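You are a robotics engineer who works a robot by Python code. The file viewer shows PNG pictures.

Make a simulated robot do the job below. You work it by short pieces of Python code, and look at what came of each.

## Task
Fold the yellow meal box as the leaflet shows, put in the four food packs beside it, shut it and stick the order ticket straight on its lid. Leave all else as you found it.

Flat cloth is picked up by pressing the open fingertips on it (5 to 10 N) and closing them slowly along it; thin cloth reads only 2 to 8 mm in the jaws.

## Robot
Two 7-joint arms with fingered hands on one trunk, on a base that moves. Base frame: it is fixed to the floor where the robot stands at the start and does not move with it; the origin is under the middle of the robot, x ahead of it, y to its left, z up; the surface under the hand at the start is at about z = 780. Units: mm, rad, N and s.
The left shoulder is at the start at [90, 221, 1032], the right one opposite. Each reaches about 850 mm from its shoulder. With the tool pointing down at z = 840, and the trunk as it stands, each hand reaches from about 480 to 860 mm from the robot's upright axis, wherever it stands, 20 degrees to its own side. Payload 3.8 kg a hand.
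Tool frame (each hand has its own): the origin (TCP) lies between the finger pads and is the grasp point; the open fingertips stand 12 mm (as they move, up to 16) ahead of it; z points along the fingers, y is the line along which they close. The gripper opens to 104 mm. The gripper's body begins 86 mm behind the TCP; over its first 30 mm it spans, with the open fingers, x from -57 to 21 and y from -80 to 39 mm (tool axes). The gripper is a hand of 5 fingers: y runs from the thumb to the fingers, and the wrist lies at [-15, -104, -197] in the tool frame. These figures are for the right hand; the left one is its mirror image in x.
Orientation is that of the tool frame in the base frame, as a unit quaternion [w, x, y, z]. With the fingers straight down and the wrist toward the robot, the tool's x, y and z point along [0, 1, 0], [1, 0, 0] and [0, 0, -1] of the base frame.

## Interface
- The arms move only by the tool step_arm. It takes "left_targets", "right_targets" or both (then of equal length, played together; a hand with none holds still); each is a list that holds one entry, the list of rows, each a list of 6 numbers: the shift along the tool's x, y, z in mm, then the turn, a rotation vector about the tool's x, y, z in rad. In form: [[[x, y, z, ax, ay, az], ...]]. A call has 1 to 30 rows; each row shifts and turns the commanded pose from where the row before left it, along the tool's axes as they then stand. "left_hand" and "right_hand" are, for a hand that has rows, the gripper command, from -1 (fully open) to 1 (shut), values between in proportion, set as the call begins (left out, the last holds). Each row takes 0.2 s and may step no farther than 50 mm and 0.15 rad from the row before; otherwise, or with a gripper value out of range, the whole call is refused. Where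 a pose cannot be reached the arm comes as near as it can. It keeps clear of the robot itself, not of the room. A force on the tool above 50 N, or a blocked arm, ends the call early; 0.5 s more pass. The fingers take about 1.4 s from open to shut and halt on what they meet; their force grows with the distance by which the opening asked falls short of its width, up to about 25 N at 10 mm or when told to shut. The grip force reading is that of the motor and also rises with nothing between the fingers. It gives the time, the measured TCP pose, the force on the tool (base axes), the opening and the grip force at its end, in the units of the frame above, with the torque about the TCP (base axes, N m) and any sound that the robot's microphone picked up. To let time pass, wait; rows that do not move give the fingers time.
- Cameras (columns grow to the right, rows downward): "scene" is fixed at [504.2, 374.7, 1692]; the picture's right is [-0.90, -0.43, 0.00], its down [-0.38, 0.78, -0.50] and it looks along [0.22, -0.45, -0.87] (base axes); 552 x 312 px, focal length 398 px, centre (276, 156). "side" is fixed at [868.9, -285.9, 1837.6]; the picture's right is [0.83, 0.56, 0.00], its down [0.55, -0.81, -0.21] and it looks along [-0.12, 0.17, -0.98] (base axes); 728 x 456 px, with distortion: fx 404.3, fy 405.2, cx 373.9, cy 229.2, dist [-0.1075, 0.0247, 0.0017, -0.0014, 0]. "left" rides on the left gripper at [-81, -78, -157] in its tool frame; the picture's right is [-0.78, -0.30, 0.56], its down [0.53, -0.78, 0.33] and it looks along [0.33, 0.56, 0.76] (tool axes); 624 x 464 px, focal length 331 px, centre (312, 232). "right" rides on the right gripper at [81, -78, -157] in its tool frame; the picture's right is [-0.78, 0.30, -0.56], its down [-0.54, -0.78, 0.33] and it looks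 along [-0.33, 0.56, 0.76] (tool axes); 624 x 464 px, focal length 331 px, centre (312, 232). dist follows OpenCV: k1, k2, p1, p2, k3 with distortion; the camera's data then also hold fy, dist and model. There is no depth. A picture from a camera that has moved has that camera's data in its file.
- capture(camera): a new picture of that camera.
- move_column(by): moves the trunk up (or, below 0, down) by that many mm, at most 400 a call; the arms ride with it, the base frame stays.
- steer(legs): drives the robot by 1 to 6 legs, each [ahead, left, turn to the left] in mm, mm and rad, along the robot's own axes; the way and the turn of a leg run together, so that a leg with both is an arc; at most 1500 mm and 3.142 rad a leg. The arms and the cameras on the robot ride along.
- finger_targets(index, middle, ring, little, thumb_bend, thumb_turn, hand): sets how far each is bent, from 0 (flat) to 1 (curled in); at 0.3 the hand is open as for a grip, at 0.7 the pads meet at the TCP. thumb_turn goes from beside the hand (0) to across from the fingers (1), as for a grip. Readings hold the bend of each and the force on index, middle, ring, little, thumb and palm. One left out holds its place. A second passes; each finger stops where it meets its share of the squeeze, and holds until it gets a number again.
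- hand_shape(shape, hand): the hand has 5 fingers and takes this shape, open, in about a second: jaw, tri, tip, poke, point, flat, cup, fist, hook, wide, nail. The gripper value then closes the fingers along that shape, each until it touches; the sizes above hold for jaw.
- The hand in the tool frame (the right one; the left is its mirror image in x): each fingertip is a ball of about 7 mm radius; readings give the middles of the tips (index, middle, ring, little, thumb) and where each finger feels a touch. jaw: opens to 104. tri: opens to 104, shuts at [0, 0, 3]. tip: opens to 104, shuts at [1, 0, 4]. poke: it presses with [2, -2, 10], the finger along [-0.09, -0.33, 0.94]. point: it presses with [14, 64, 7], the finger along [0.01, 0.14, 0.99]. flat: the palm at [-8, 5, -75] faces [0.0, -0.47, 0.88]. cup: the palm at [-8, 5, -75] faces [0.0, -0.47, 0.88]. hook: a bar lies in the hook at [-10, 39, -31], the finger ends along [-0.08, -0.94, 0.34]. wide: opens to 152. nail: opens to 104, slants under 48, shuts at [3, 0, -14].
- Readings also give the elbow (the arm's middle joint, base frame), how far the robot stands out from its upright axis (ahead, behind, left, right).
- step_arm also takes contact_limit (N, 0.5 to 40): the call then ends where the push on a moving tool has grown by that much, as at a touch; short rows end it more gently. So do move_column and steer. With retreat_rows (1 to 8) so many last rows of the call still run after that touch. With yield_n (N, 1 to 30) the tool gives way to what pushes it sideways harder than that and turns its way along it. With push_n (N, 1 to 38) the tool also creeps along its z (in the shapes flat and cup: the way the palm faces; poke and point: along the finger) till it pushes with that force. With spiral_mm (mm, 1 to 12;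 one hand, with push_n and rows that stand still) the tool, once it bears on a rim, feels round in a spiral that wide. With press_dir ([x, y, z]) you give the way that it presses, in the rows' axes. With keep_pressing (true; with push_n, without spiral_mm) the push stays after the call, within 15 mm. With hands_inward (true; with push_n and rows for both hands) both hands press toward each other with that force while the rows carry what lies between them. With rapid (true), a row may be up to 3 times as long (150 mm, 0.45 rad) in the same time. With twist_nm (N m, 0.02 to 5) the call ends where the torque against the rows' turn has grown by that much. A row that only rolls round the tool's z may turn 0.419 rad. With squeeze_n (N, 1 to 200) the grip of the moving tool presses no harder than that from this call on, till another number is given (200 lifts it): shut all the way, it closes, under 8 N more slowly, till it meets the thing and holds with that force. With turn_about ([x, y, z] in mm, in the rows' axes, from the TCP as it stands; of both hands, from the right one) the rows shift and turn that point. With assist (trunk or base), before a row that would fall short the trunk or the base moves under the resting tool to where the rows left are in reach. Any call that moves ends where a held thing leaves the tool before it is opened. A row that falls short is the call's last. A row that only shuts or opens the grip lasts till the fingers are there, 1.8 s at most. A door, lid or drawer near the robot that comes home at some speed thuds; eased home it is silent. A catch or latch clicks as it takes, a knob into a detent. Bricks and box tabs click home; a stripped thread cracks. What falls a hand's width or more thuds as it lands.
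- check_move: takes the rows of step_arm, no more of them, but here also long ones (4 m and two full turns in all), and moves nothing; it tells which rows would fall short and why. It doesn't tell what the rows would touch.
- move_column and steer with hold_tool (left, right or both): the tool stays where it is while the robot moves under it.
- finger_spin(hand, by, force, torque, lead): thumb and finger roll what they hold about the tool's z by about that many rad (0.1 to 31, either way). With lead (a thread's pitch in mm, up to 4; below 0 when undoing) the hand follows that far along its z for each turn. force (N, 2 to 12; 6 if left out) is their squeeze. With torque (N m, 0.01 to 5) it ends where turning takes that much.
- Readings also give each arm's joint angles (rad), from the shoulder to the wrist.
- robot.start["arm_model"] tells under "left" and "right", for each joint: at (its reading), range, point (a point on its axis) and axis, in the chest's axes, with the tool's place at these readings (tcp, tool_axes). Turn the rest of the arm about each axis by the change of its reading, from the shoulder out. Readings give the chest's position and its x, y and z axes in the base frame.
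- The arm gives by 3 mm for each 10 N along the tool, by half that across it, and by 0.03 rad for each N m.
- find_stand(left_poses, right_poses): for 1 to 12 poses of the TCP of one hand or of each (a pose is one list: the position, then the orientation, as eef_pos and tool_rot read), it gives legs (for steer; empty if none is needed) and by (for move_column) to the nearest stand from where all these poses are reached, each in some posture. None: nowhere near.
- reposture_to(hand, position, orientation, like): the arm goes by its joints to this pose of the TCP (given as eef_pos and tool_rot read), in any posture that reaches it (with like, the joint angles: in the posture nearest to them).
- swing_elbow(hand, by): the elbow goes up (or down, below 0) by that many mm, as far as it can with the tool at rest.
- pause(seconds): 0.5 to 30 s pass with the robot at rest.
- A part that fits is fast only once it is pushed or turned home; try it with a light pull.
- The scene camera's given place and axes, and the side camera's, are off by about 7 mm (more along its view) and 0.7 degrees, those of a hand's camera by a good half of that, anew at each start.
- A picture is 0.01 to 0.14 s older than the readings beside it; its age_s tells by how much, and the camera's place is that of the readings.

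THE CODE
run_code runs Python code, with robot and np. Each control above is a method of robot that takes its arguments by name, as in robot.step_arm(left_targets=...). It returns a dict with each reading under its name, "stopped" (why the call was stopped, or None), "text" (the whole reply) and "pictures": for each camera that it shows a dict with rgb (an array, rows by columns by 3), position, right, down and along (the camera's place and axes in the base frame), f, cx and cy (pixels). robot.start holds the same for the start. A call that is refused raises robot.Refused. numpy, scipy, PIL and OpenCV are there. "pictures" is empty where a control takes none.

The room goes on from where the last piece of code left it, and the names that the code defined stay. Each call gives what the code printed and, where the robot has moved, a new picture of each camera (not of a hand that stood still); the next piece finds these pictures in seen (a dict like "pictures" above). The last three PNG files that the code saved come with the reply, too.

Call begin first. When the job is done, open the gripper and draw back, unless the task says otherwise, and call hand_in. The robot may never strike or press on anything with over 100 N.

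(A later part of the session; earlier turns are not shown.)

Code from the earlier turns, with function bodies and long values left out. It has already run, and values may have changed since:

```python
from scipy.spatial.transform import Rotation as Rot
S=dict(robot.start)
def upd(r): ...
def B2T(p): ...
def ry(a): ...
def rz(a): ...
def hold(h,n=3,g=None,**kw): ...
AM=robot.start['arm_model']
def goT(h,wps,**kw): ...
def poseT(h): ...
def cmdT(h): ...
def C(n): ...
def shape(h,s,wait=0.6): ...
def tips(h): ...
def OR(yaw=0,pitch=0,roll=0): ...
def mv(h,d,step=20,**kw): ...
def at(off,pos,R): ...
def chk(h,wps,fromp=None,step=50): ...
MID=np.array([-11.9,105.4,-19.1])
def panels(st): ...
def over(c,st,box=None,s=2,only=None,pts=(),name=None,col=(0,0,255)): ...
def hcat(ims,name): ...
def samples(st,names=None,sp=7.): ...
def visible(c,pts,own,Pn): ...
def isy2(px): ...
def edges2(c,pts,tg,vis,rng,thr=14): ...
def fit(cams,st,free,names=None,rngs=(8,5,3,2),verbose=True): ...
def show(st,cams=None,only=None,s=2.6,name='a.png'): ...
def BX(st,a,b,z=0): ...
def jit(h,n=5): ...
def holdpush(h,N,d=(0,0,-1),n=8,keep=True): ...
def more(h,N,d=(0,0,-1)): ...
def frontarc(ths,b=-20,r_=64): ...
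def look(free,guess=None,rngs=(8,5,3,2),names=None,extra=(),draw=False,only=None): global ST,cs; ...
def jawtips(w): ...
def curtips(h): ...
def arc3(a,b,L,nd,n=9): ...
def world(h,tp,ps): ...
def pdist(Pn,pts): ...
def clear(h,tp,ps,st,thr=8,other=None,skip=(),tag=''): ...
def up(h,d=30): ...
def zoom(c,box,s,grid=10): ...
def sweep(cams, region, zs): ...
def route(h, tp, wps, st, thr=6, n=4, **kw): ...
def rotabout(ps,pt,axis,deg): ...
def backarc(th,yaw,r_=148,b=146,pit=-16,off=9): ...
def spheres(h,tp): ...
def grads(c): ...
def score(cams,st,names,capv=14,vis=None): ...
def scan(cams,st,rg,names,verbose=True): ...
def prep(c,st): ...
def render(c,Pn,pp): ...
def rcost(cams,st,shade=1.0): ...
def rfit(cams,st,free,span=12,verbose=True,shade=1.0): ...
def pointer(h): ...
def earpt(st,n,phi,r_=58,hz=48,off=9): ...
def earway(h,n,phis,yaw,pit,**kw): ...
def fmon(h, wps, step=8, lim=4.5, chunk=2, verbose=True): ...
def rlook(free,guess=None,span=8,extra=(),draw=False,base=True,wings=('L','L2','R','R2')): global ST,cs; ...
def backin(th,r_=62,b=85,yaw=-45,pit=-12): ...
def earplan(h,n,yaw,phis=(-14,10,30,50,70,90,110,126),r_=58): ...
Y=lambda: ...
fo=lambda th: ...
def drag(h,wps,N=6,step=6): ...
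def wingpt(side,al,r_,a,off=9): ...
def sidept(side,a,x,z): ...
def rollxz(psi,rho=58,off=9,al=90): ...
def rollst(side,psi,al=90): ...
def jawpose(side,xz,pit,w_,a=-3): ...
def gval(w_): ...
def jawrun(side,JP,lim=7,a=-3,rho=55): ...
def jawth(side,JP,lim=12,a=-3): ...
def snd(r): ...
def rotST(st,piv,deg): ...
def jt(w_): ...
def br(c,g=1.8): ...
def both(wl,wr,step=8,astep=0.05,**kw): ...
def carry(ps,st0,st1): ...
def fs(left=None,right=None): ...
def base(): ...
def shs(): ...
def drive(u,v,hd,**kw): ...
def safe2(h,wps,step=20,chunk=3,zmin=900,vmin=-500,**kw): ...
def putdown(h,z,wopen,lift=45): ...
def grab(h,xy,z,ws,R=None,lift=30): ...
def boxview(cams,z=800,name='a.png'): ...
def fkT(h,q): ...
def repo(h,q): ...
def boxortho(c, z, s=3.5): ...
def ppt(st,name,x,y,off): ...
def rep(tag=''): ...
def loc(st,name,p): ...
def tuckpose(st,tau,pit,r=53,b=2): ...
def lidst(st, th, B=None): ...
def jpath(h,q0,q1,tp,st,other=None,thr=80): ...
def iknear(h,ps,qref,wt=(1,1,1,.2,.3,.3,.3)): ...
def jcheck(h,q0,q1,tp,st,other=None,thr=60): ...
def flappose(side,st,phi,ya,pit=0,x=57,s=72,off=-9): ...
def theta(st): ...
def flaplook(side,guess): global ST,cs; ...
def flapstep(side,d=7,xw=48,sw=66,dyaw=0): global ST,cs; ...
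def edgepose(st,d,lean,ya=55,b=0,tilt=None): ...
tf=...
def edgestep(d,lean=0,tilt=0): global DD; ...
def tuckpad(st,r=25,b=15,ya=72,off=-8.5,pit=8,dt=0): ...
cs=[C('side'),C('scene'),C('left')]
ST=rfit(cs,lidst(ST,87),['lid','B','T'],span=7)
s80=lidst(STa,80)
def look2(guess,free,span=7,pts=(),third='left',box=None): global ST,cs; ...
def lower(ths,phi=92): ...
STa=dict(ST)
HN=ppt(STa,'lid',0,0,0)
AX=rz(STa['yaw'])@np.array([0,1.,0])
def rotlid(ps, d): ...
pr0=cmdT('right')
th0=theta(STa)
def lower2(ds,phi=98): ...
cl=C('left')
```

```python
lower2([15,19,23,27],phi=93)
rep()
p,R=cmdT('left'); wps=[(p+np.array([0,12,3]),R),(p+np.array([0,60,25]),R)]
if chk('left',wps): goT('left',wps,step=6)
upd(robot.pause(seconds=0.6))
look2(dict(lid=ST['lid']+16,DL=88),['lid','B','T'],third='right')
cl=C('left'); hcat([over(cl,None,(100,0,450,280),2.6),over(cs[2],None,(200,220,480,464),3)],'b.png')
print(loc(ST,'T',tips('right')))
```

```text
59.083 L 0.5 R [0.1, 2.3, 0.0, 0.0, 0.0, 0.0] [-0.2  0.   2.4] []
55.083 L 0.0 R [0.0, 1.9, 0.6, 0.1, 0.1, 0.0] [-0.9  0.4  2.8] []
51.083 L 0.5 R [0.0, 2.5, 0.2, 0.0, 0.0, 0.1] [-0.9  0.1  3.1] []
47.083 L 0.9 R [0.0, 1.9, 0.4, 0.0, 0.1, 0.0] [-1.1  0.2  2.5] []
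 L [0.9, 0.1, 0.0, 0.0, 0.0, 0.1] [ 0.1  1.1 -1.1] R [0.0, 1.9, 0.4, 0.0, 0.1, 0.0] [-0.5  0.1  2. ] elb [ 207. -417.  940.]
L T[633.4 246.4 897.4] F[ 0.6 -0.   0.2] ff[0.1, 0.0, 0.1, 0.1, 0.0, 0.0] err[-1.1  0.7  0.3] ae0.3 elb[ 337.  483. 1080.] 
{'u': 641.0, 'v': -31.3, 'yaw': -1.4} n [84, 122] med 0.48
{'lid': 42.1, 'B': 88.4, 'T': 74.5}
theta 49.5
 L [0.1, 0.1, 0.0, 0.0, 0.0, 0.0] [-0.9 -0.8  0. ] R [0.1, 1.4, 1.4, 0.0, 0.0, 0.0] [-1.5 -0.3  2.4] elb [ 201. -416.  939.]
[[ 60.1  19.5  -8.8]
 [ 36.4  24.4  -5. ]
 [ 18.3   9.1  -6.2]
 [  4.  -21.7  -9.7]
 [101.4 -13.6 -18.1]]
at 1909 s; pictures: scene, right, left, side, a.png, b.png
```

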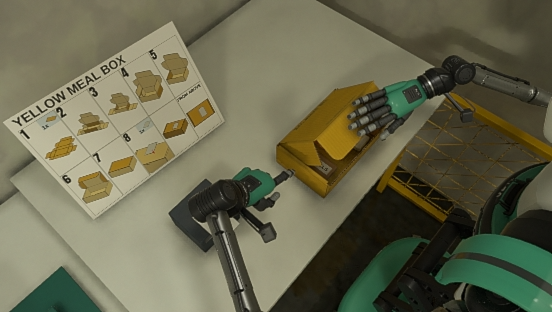

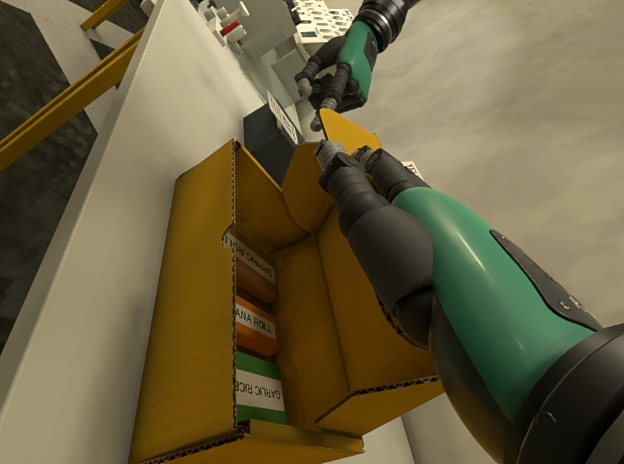

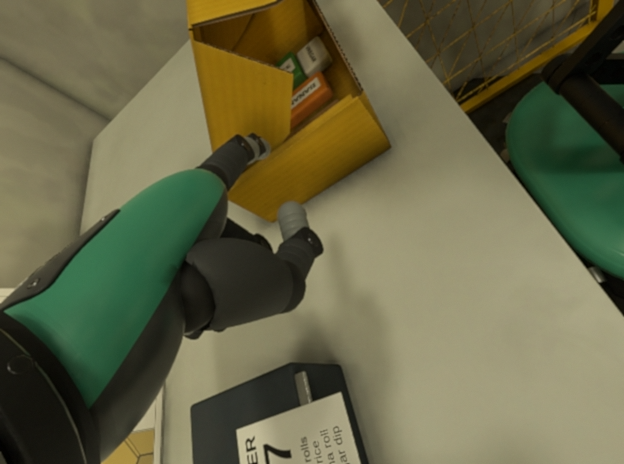

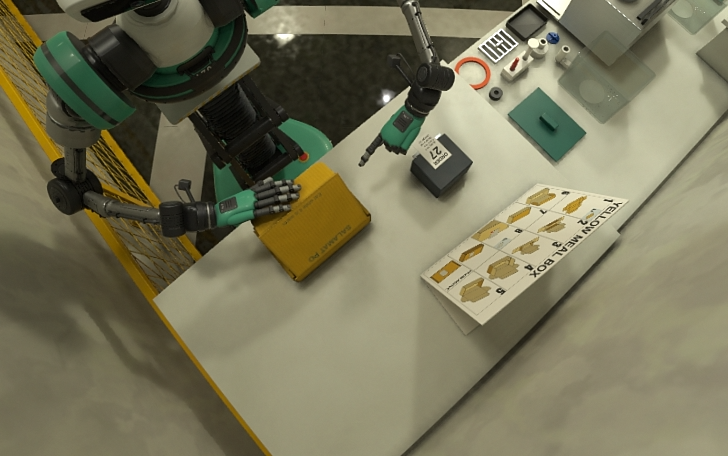

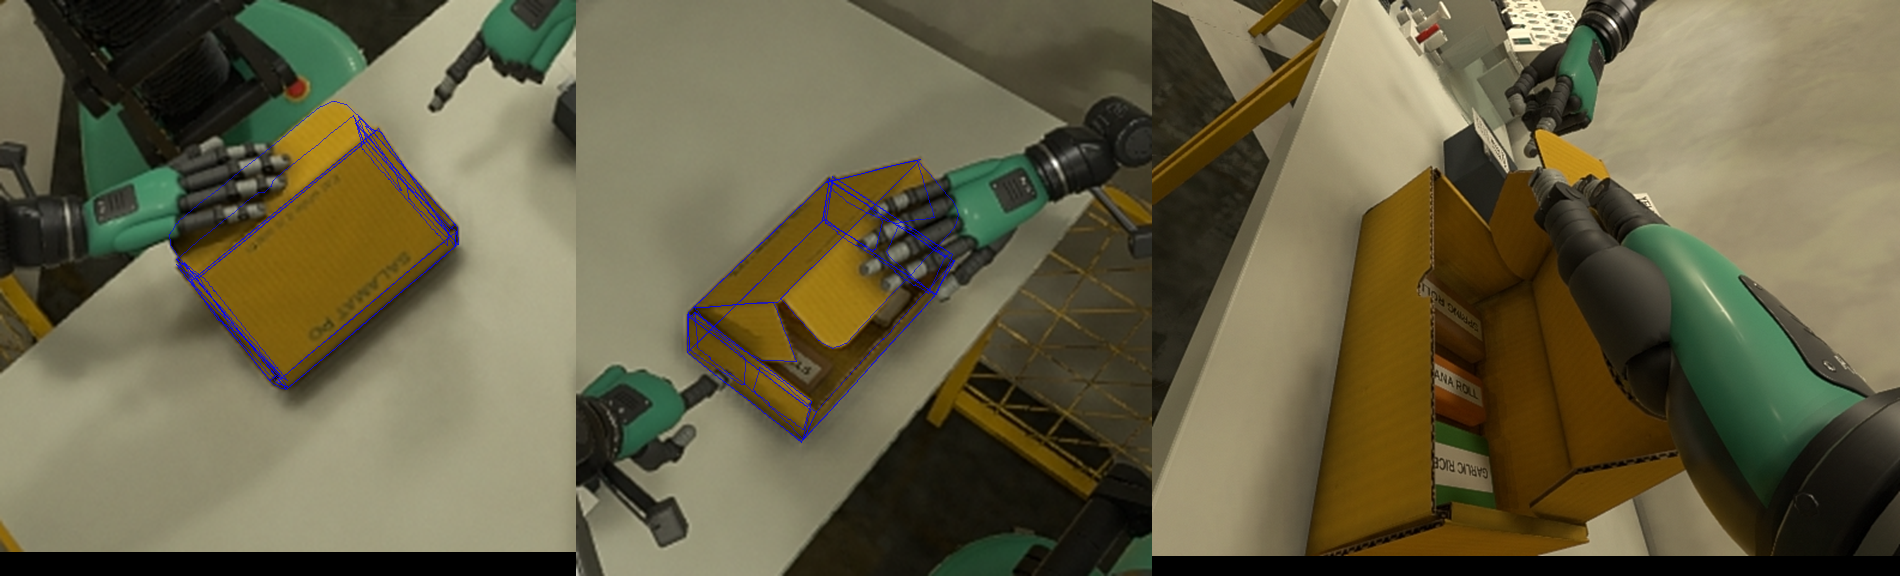

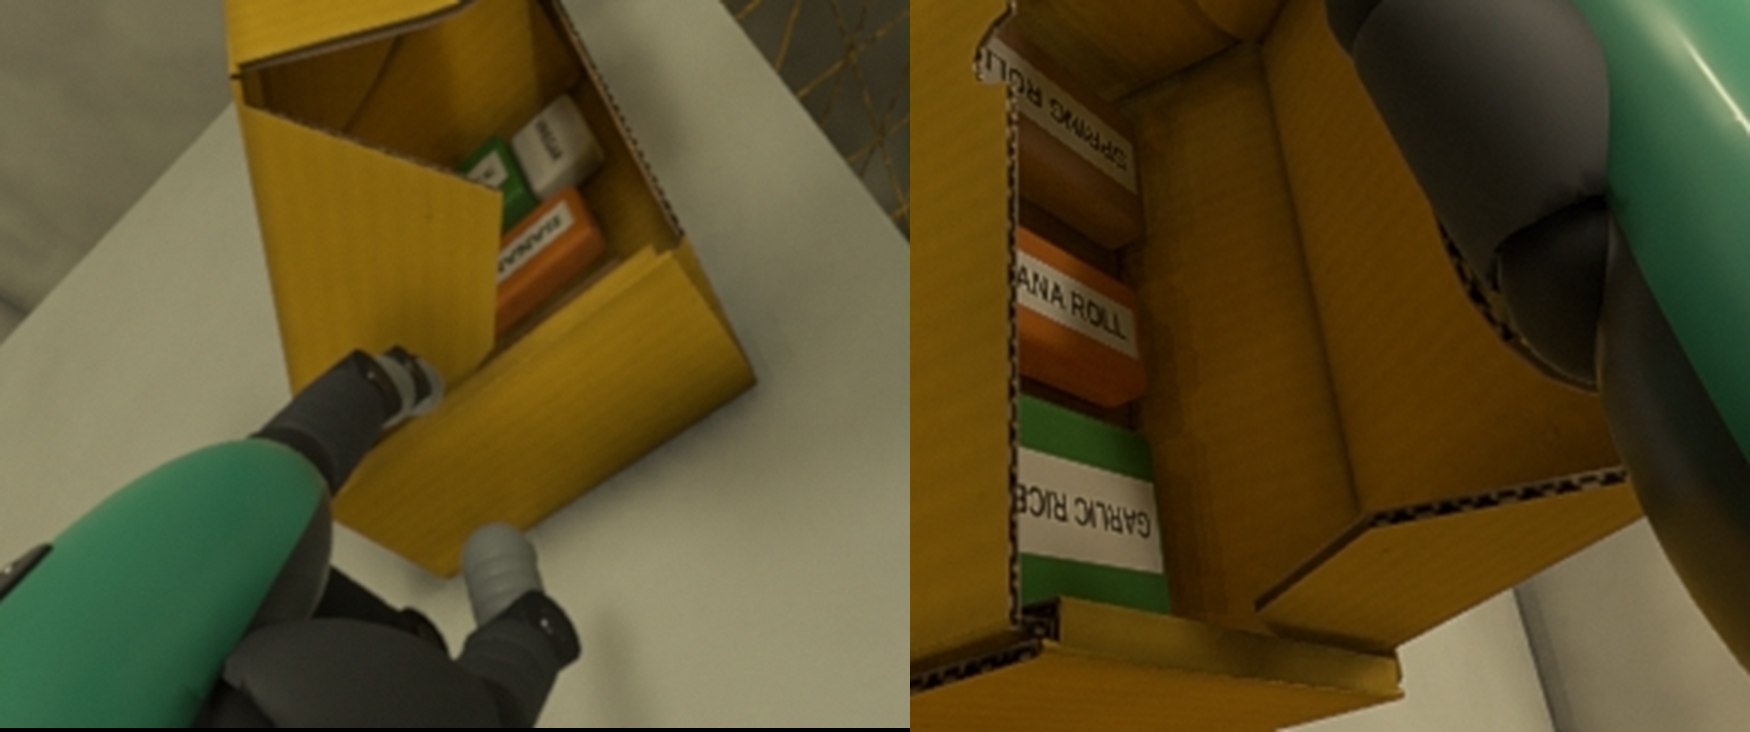

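```python
ST['DL']=88; STb=dict(ST)
tj=jawtips(104)
def backpose(st,z=35,gap=0,tilt=8,ya=-90,b=10):
    R=rz(st['yaw'])@ry(tilt)@OR(ya,0)
    a=80.5+z*np.cos(np.radians(st['B']))+1.5+7.5+gap
    return at(np.array([-3,0,2.5]),BX(st,a,b,z),R)
for z,t in ((25,8),(35,5),(35,10),(45,5)):
    clear('left',tj,backpose(STb,z,0,t),STb,thr=12,tag=f'{z},{t}')
def tuckpad2(st,r=30,b=24,dt=0,ya=72,off=-7):
    el=theta(st)-st['T']+dt
    return at(MID,ppt(st,'T',r,b,off),rz(st['yaw'])@ry(el)@OR(ya,-20))
seqs=[(45,79,87),(40,84,86),(35,89,85),(31,92,85),(28,94,85),(22,94,85)]
print(chk('right',[tuckpad2(dict(lidst(STb,th,B),T=ta),dt=-3) for th,ta,B in seqs]))
for th,ta,B in seqs:
    s2=dict(lidst(STb,th,B),T=ta); w=tuckpad2(s2,dt=-3); clear('right',tf,w,s2,thr=15,tag=th); print('   tip',(ppt(s2,'T',71.5,0,0)-BX(s2,0,0,0)).round(1), iknear('right',w,np.array(S['right_joint angles']))[0].round(2))
print(S['right_joint angles'],AM['right']['range'])
```

```text
25,8 l reach 609 B:t4:-2 lid:t4:-2
35,5 l reach 597 B:t5:-3 lid:t5:-3
35,10 l reach 614 B:i8:-2 lid:t5:0
45,5 l reach 595 B:i8:-2 lid:i5:-2
True
45 r reach 324 lid:l8:6 T:i8:-0
   tip [-83.9   2.1 146.7] [ 0.03  0.8  -0.27  2.24  1.38 -0.61 -1.29]
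40 r reach 337 lid:l8:6 T:i8:-0
   tip [-83.9   2.1 127. ] [-0.04  0.78 -0.29  2.19  1.54 -0.46 -1.67]
35 r reach 357 lid:l8:6 T:i8:-0
   tip [-81.3   2.  108. ] [-0.09  0.69 -0.29  2.11  1.82 -0.43 -2.19]
31 r reach 375 F:t9:9 lid:l8:6 T:i8:-0
   tip [-79.8   2.   94.2] [ 0.14  0.97 -0.66  2.04 -0.04  0.26 -0.27]
28 r reach 389 F:t9:7 lid:l8:6 T:i8:-0
   tip [-78.2   1.9  84.4] [ 0.1   0.91 -0.63  1.99 -0.06  0.34 -0.37]
22 r reach 411 F:i5:-3 lid:l8:6 T:i8:-0
   tip [-78.1   1.9  67.1] [ 0.07  0.83 -0.61  1.9  -0.09  0.45 -0.49]
[0.131, 0.789, -0.239, 2.262, 1.358, -0.852, -0.979] [[-1.15192, 2.96706], [-0.40143, 2.56563], [-2.56563, 2.56563], [0.03491, 2.51327], [-2.86234, 2.86234], [-2.00713, 2.00713], [-3.00197, 3.00197]]
at 1909 s; pictures: scene, side
```

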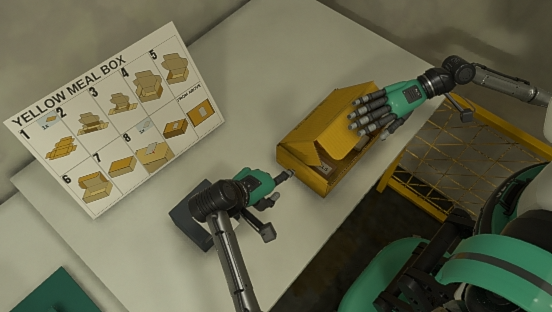

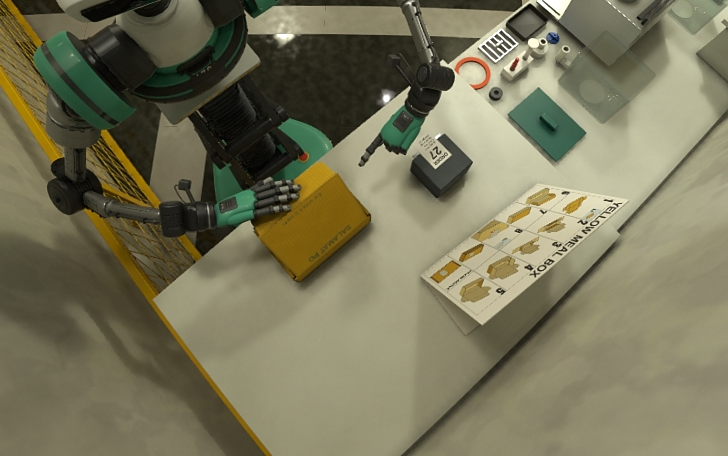

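```python
wps=[rotlid(pr0,31),rotlid(pr0,36)]
if route('right',tf,wps,dict(lidst(STb,38),T=75),thr=25,skip=('T','lid')):
    fmon('right',wps,step=4,lim=4.5)
    wb=[rotlid(pr0,25),rotlid(pr0,12),rotlid(pr0,0)]
    p,R=wb[-1]; wb.append((p+np.array([-15,-30,35]),R))
    if chk('right',wb): goT('right',wb,step=7)
upd(robot.pause(seconds=1))
look2(dict(lid=lidst(STb,58)['lid'],T=59),['lid','B','T'],span=10,third='right')
```

```text
right forces [1.8, 2.3, 1.5, 0.7]
R T[ 591.4 -119.5 1000.4] F[ 0.5 -0.1 -0.7] ff[0.0, 0.0, 0.0, 0.0, 0.0, 0.1] err[-2.2  1.4  2. ] ae0.2 elb[ 315. -415.  984.] 
{'u': 647.1, 'v': -32.4, 'yaw': -2.7} n [79, 130] med 0.35
{'lid': 33.9, 'B': 88.8, 'T': 59.7}
theta 57.3
 L [0.0, 0.0, 0.0, 0.1, 0.0, 0.0] [-0.2 -0.4 -0.3] R [0.1, 0.0, 0.1, 0.0, 0.1, 0.0] [0.1 0.5 0. ] elb [ 315. -415.  984.]
at 1918 s; pictures: scene, right, side, a.png
```

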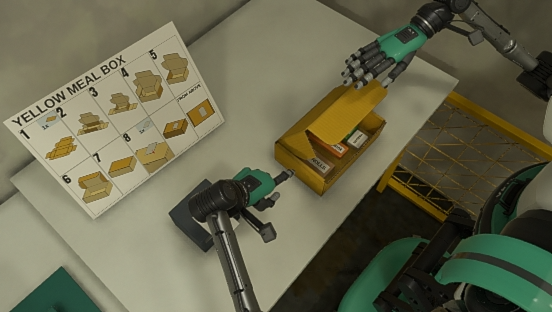

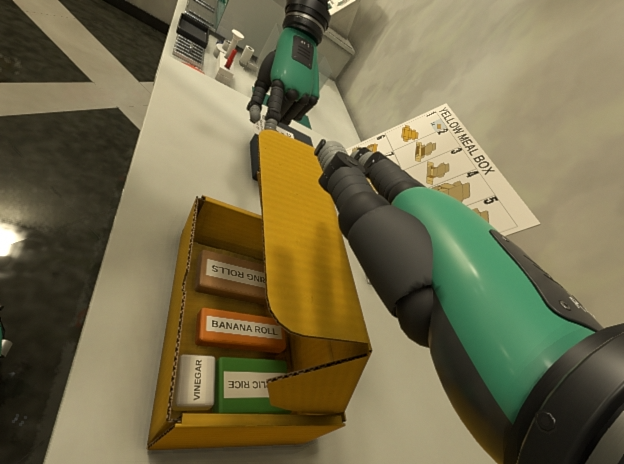

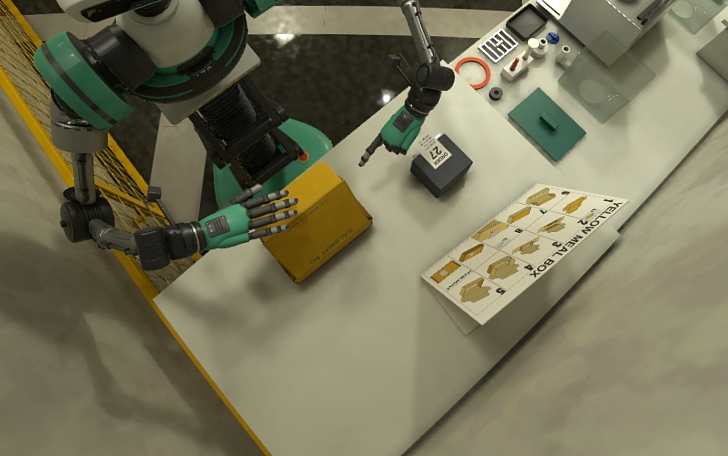

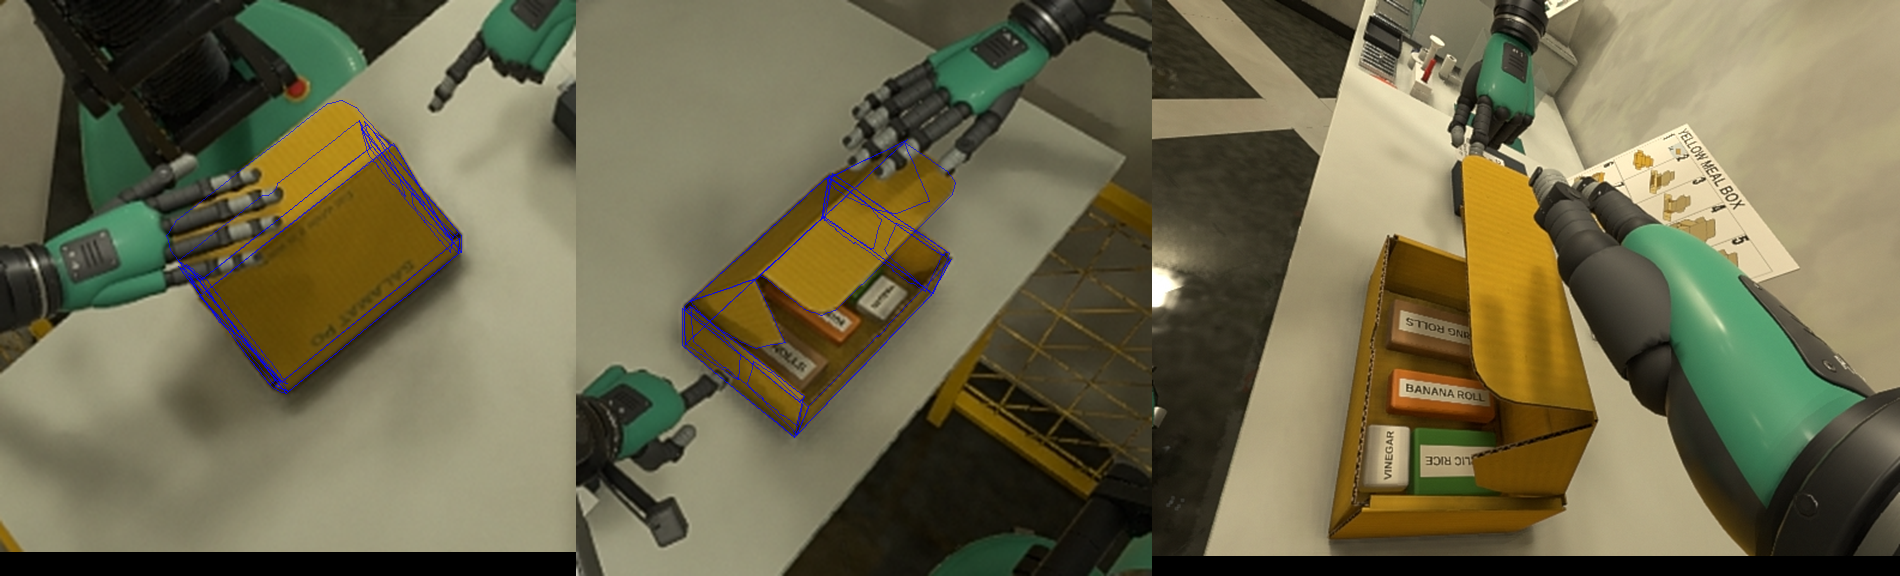

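```python
STb=dict(ST)
WO=88; tjo=jawtips(WO); TH=tjo[4]
def thumbpose(st,r,pit,b=5,off=-8.5,ya=0): return at(TH,ppt(st,'T',r,b,off),rz(st['yaw'])@OR(ya,pit))
SEQ=[(57,60,89,55,15),(50,66,88,54,12),(44,73,87,53,8),(38,81,86,52,3),(33,88,85,51,-3),(29.5,93,85,50,-6),(23,93,85,50,-11)]
for th,ta,B,r,pit in SEQ:
    s2=dict(lidst(STb,th,B),T=ta); w=thumbpose(s2,r,pit); bk=backpose(STb,35,0,8,b=40)
    clear('right',tjo,w,s2,thr=25,tag=th,other=('left',tj,bk)); print('   ',iknear('right',w,np.array([0.9,0.6,-1,2.1,0.6,-1.7,1.0]))[0].round(2))
clear('left',tj,backpose(STb,35,0,8,b=40),STb,thr=20)
print(S['stands out'],shs(),S['trunk travel left (down, up)'])
w0=thumbpose(STb,55,15,off=-50)
print(chk('right',[w0]+[thumbpose(dict(lidst(STb,th,B),T=ta),r,pit) for th,ta,B,r,pit in SEQ]))
bk=backpose(STb,35,6,8,b=40)
print(chk('left',[(np.array([700,200,980.]),OR(-88,0)),(bk[0]+np.array([12,0,130]),bk[1]),bk]))
```

```text
57 r reach 441 lid:m8:16 T:t9:0
    [ 1.24  0.3  -0.9   1.76  0.78 -1.95  1.02]
50 r reach 418 lid:m8:8 T:t9:0
    [ 1.17  0.33 -0.93  1.87  0.71 -1.92  1.05]
44 r reach 398 lid:m8:3 T:t9:0
    [ 1.1   0.37 -0.96  1.95  0.61 -1.88  1.08]
38 r reach 381 lid:m8:-0 T:t9:0
    [ 1.03  0.4  -0.99  2.02  0.49 -1.82  1.1 ]
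33 r reach 367 lid:m8:1 T:t9:0
    [ 0.97  0.43 -1.03  2.08  0.35 -1.76  1.12]
29.5 r reach 362 lid:m8:0 T:t9:0
    [ 0.94  0.45 -1.06  2.1   0.27 -1.72  1.13]
23 r reach 352 F:t9:10 lid:m8:-2 T:t9:0
    [ 0.88  0.47 -1.1   2.14  0.12 -1.67  1.17]
 l reach 610 B:i8:-2 BL:t7:15 L:t8:18 L1:t5:16 L2:t7:14 lid:t5:-1 T:cam:14 DL:cam:10
[535.0, 370.0, 553.0, 496.0] [array([ 210.,  230., 1152.]), array([ 187., -212., 1152.])] [-231.0, 225.0]
True
True
at 1918 s; pictures: scene, side
```

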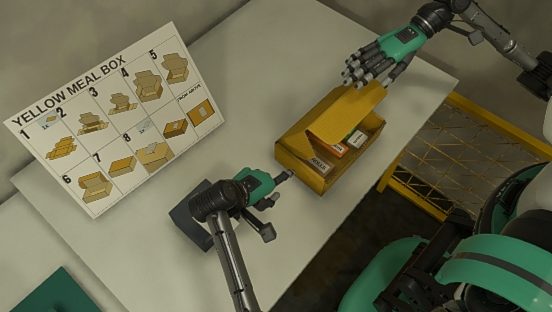

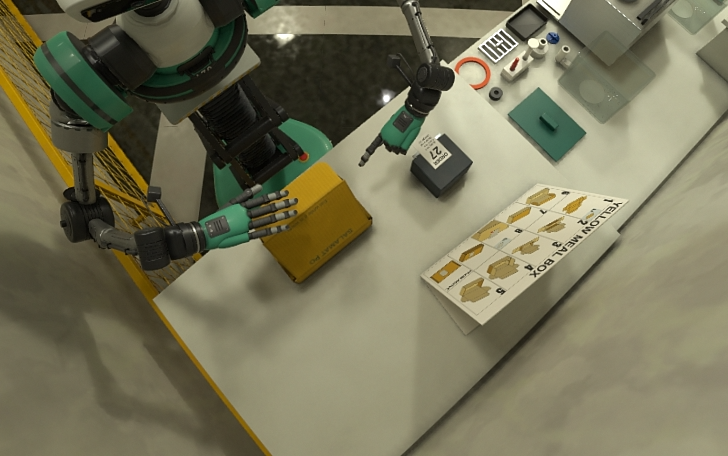

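```python
mv('right',[0,0,45],quiet=True); mv('left',[10,0,60],quiet=True)
b=base(); drive(b[0]+25,b[1],b[2])
shape('right','jaw',0.6); hold('right',5,g=gval(WO)); print(curtips('right'))
shape('left','jaw',0.6); hold('left',4,g=-1.0); tj=curtips('left'); print(tj)
tjo=curtips('right'); TH=tjo[4]
def sq(i): th,ta,B,r,pit=SEQ[i]; return dict(lidst(STb,th,B),T=ta),r,pit
s2,r_,pit=sq(0); w0=thumbpose(s2,r_,pit-5,off=-75); w1=thumbpose(s2,r_,pit-3,off=-20)
if route('right',tjo,[w0,w1],ST,thr=20):
    r=safe2('right',[w0,w1],step=20); print(S['right_joint angles'])
look2({},['lid','B','T'],span=5,third='right',pts=tips('right')); print(loc(ST,'T',tips('right')[4]))
```

```text
stopped None None [] [175.6  10.7  -2.9] [array([ 233.,  230., 1155.]), array([ 210., -211., 1155.])]
L T[665.  245.7 958. ] F[-0.8  0.1 -0.1] ff[0.0, 0.1, 0.1, 0.0, 0.1, 0.1] err[0. 0. 0.] ae0.0 elb[ 374.  479. 1091.] 
R T[ 617.4 -121.1 1043.9] F[ 0.6 -0.5  0. ] ff[0.1, 0.0, 0.0, 0.0, 0.0, 0.0] err[0. 0. 0.] ae0.0 elb[ 362. -413. 1003.] 
R T[ 618.2 -119.9 1045.1] F[-0.   0.2  0.3] ff[0.1, 0.0, 0.0, 0.1, 0.1, 0.0] err[0.7 1.2 1.2] ae0.0 elb[ 359. -410. 1001.] 
[[  5.9  51.1   4.5]
 [-11.3  51.7   5.1]
 [-27.7  51.4   1.3]
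 [-42.4  47.9 -14.2]
 [ -0.2 -51.8   3.3]]
L T[666.9 244.7 957.8] F[ 0.3 -0.  -0.7] ff[0.0, 0.1, 0.0, 0.0, 0.0, 0.1] err[ 1.9 -1.  -0.2] ae0.0 elb[ 377.  478. 1094.] 
[[  6.3  59.6   2.8]
 [-11.   58.6   4.1]
 [-27.4  59.6   0.7]
 [-43.3  57.2 -18.5]
 [  0.6 -60.2   2.4]]
right near: {'T': (11.0, 't9', np.float64(2.0))}
R T[640.3 -26.  997.5] F[0.4 0.1 0.7] ff[0.0, 0.0, 0.0, 0.1, 0.0, 0.0] err[-0.1  0.9 -0.1] ae0.1 elb[ 473. -336. 1114.] 
[1.52, 0.483, -1.208, 1.902, 1.066, -1.772, 1.264]
{'u': 647.1, 'v': -32.2, 'yaw': -2.5} n [82, 128] med 0.32
{'lid': 34.3, 'B': 88.3, 'T': 59.1}
theta 57.4
 L [0.0, 0.0, 0.1, 0.1, 0.0, 0.0] [-0.6 -0.2 -0.8] R [0.0, 0.0, 0.0, 0.1, 0.0, 0.0] [0.4 0.1 0.7] elb [ 473. -336. 1114.]
[ 57.6   5.9 -18.1]
at 1935 s; pictures: scene, right, left, side, a.png
```

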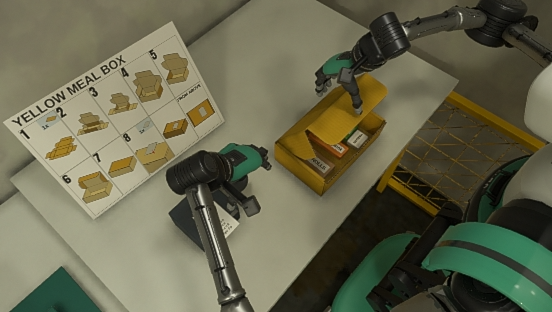

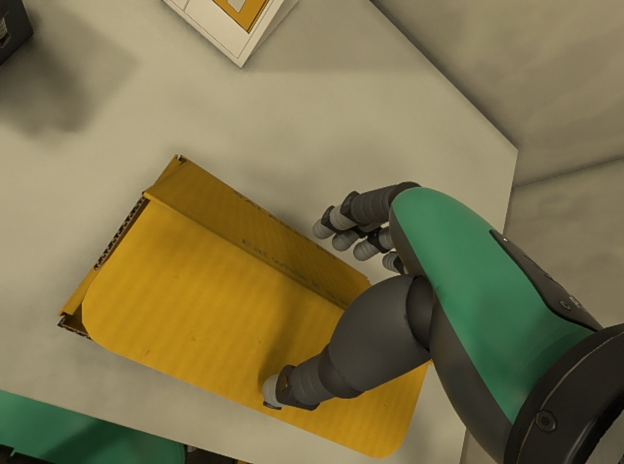

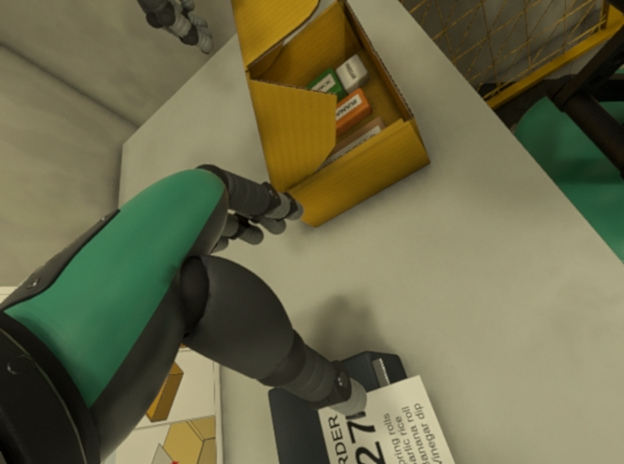

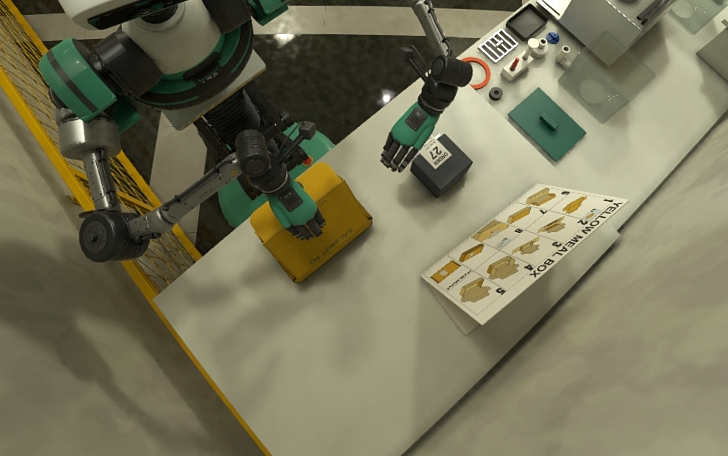

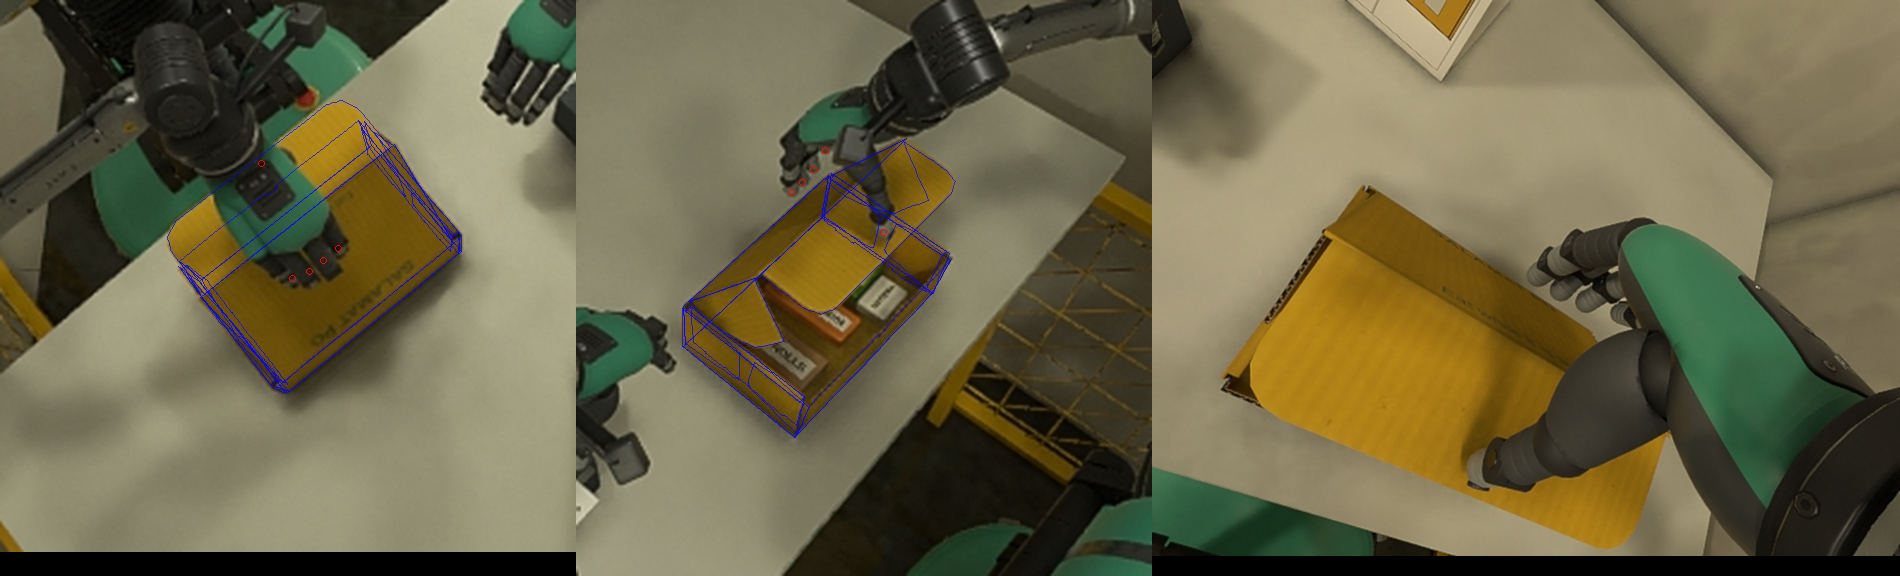

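```python
wps=[thumbpose(*sq(0)[:2],13),thumbpose(*sq(1))]
if chk('right',wps): fmon('right',wps,step=4,lim=4.5)
s2=sq(1)[0]
bk=backpose(STb,42,7,8,b=42); 
wps=[(np.array([745,190,975.]),OR(-88,0)),(bk[0]+np.array([22,10,110]),bk[1]),(bk[0]+np.array([8,0,30]),bk[1]),bk]
if route('left',tj,wps,s2,thr=25,other=('right',tjo,poseT('right'))):
    safe2('left',wps[:2],step=20); fmon('left',wps[2:],step=8,lim=1.5); print(S['left_joint angles'])
look2(dict(lid=s2['lid'],T=66),['lid','B','T'],span=5,third='left',pts=tips('left')); print(loc(ST,'T',tips('right')[4]),loc(ST,'B',tips('left')))
```

```text
right forces [0.0, 0.4, 0.7, 1.1, 1.2, 1.5]
left near: {'B': (4.0, 'i8', np.float64(4.0)), 'lid': (6.0, 't6', np.float64(4.0)), 'DL': (13.0, 't6', np.float64(4.0)), 'BL': (16.0, 't7', np.float64(4.0)), 'L1': (18.0, 't6', np.float64(4.0)), 'L': (20.0, 't8', np.float64(4.0)), 'L2': (18.0, 't7', np.float64(4.0))}
L T[772.4  12.9 933.3] F[ 0.2  0.4 -0.4] ff[0.0, 0.1, 0.0, 0.1, 0.0, 0.1] err[ 0.8 -2.  -1.8] ae0.1 elb[ 522.  248. 1097.] 
left forces [0.0, 0.1, 0.0, 0.1, 0.1, 0.1, 0.1, 0.1]
[1.272, 0.227, -1.087, 0.824, 1.648, -1.351, -1.101]
{'u': 647.1, 'v': -33.1, 'yaw': -2.7} n [74, 119] med 0.47
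{'lid': 39.5, 'B': 89.4, 'T': 66.6}
theta 51.1
 L [0.0, 0.1, 0.0, 0.0, 0.0, 0.0] [-0.4  0.7  0.1] R [0.0, 0.0, 0.0, 0.0, 0.8, 0.0] [-0.3  0.   0.5] elb [ 470. -340. 1101.]
[54.3  6.9 -6.5] [[ 41.2 -17.8 -13.6]
 [ 37.7 -16.8 -30.6]
 [ 38.9 -17.8 -47.3]
 [ 55.9 -15.3 -65.5]
 [ 40.8 102.  -19.1]]
at 1951 s; pictures: scene, right, left, side, a.png
```

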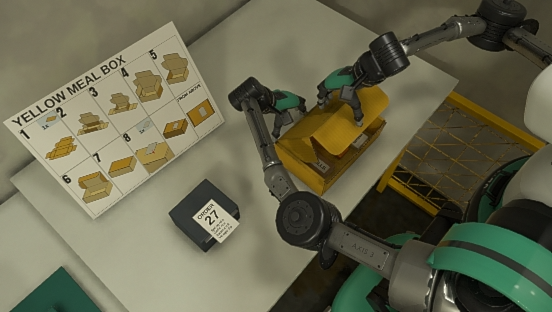

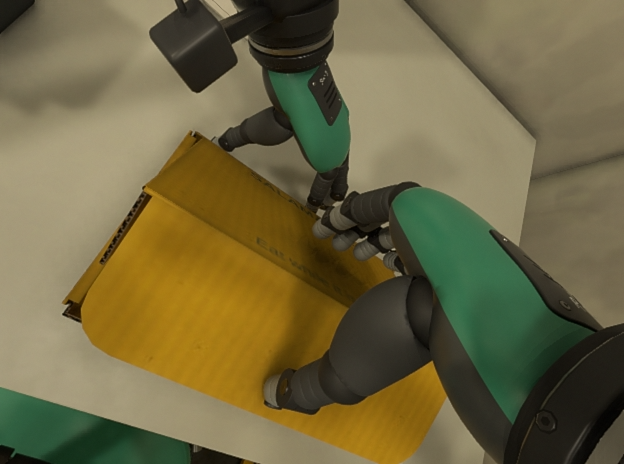

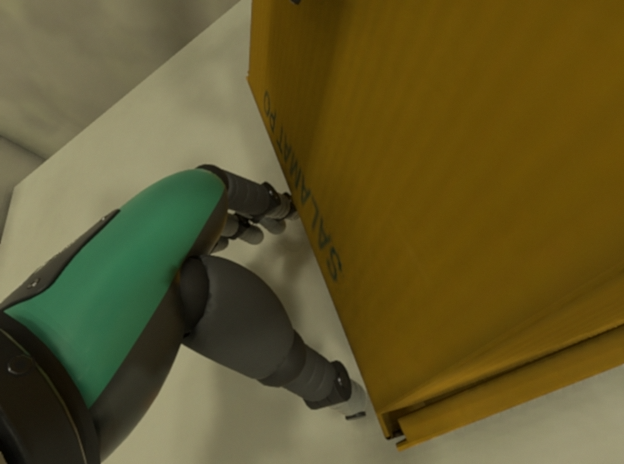

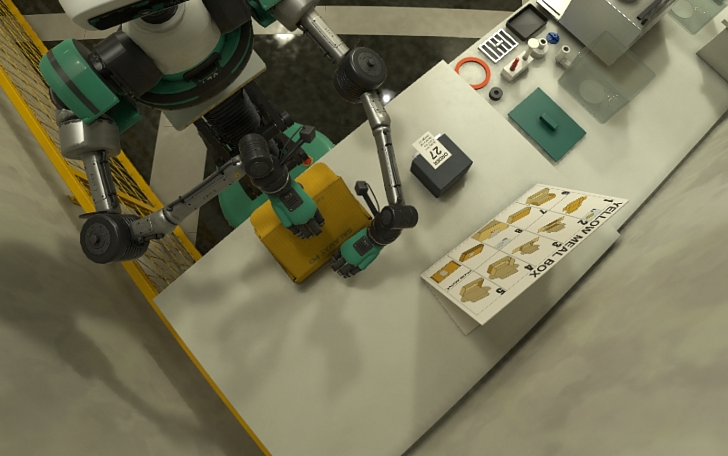

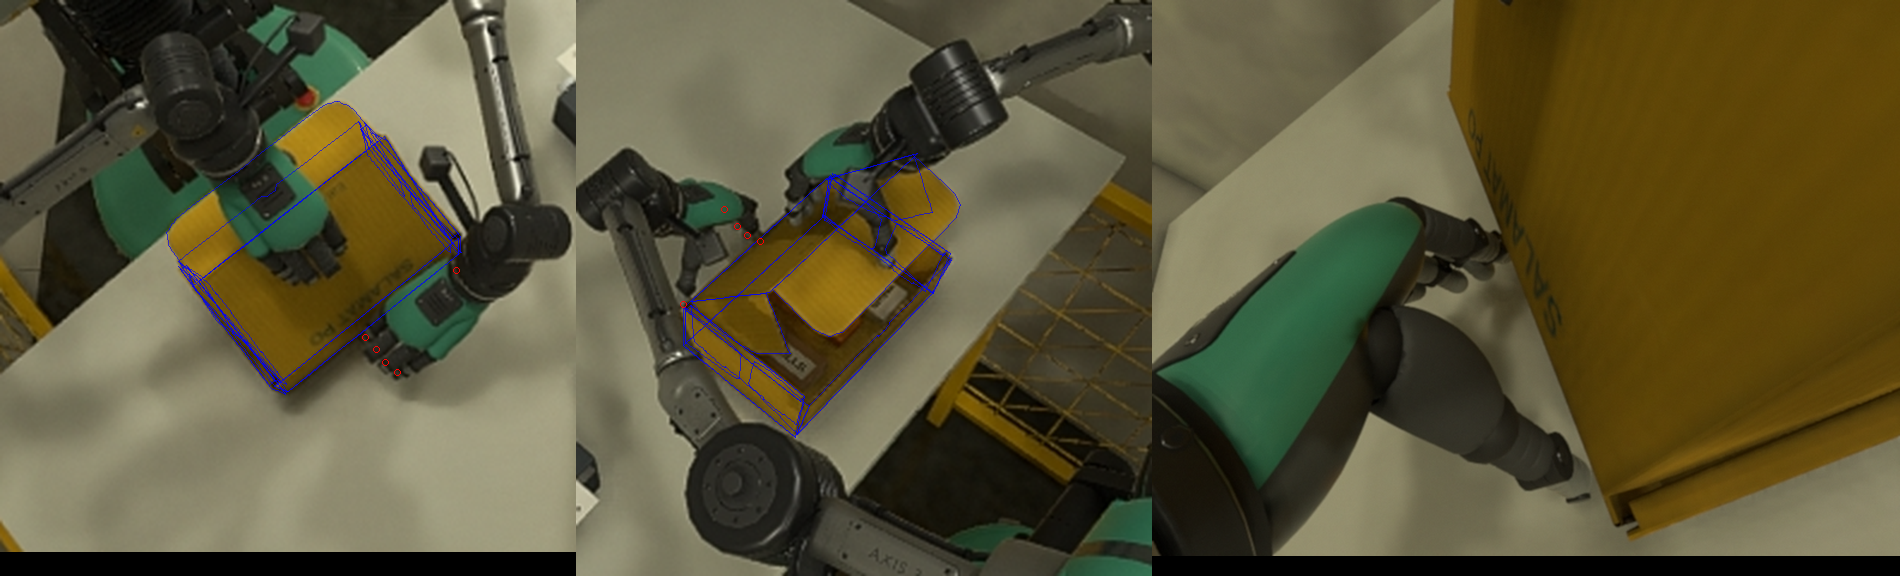

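```python
mv('left',[-3.5,0,0],quiet=True)
for i in (2,3,4):
    w=thumbpose(*sq(i))
    if not chk('right',[w]) or not fmon('right',[w],step=4,lim=6.5): break
    rep()
upd(robot.pause(seconds=0.5))
s2=sq(4)[0]
look2(dict(lid=s2['lid'],B=s2['B'],T=s2['T']),['lid','B','T'],span=6,third='right'); print(loc(ST,'T',tips('right')[4]),loc(ST,'lid',tips('right')[:2]))
print('tuck tip',(ppt(ST,'T',71.5,0,0)-BX(ST,0,0,0)).round(1),'wall top',(ppt(ST,'F',77.5,0,0)-BX(ST,0,0,0)).round(1))
hcat([over(cs[1],None,(285,110,400,205),7),over(cs[2],None,(40,200,340,464),2.5)],'b.png')
```

```text
right forces [1.2, 1.7, 1.7]
 L [0.0, 0.1, 0.0, 0.0, 0.0, 0.0] [-0.7 -1.2  0.2] R [0.1, 0.0, 0.0, 0.0, 1.7, 0.1] [-1.6  0.   1.4] elb [ 467. -344. 1090.]
right forces [2.5, 2.7, 2.8]
 L [0.1, 0.0, 0.1, 0.1, 0.0, 0.1] [-0.3  0.3 -0.4] R [0.1, 0.2, 0.0, 0.0, 2.8, 0.0] [-1.4 -0.9  1.8] elb [ 459. -356. 1081.]
right forces [2.9, 2.8]
 L [1.2, 0.0, 0.1, 0.0, 0.1, 0.0] [1.6 0.5 0.1] R [0.1, 0.0, 0.0, 0.0, 2.8, 0.0] [-1.7  0.9  1.1] elb [ 454. -358. 1074.]
{'u': 639.0, 'v': -31.5, 'yaw': -2.5} n [79, 81] med 0.32
{'lid': 70.5, 'B': 77.0, 'T': 85.8}
theta 32.5
 L [1.3, 0.0, 0.0, 0.1, 0.1, 0.0] [ 0.8  0.5 -0.7] R [0.0, 0.0, 0.0, 0.0, 2.9, 0.0] [-2.7  0.1  1.5] elb [ 454. -358. 1074.]
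[ 47.6   6.7 -11.6] [[ 84.4  12.  -11.5]
 [ 83.6  -5.2 -11.3]]
tuck tip [-75.1   3.3 101.1] wall top [-86.2   3.8  77.3]
at 1959 s; pictures: scene, right, side, a.png, b.png
```

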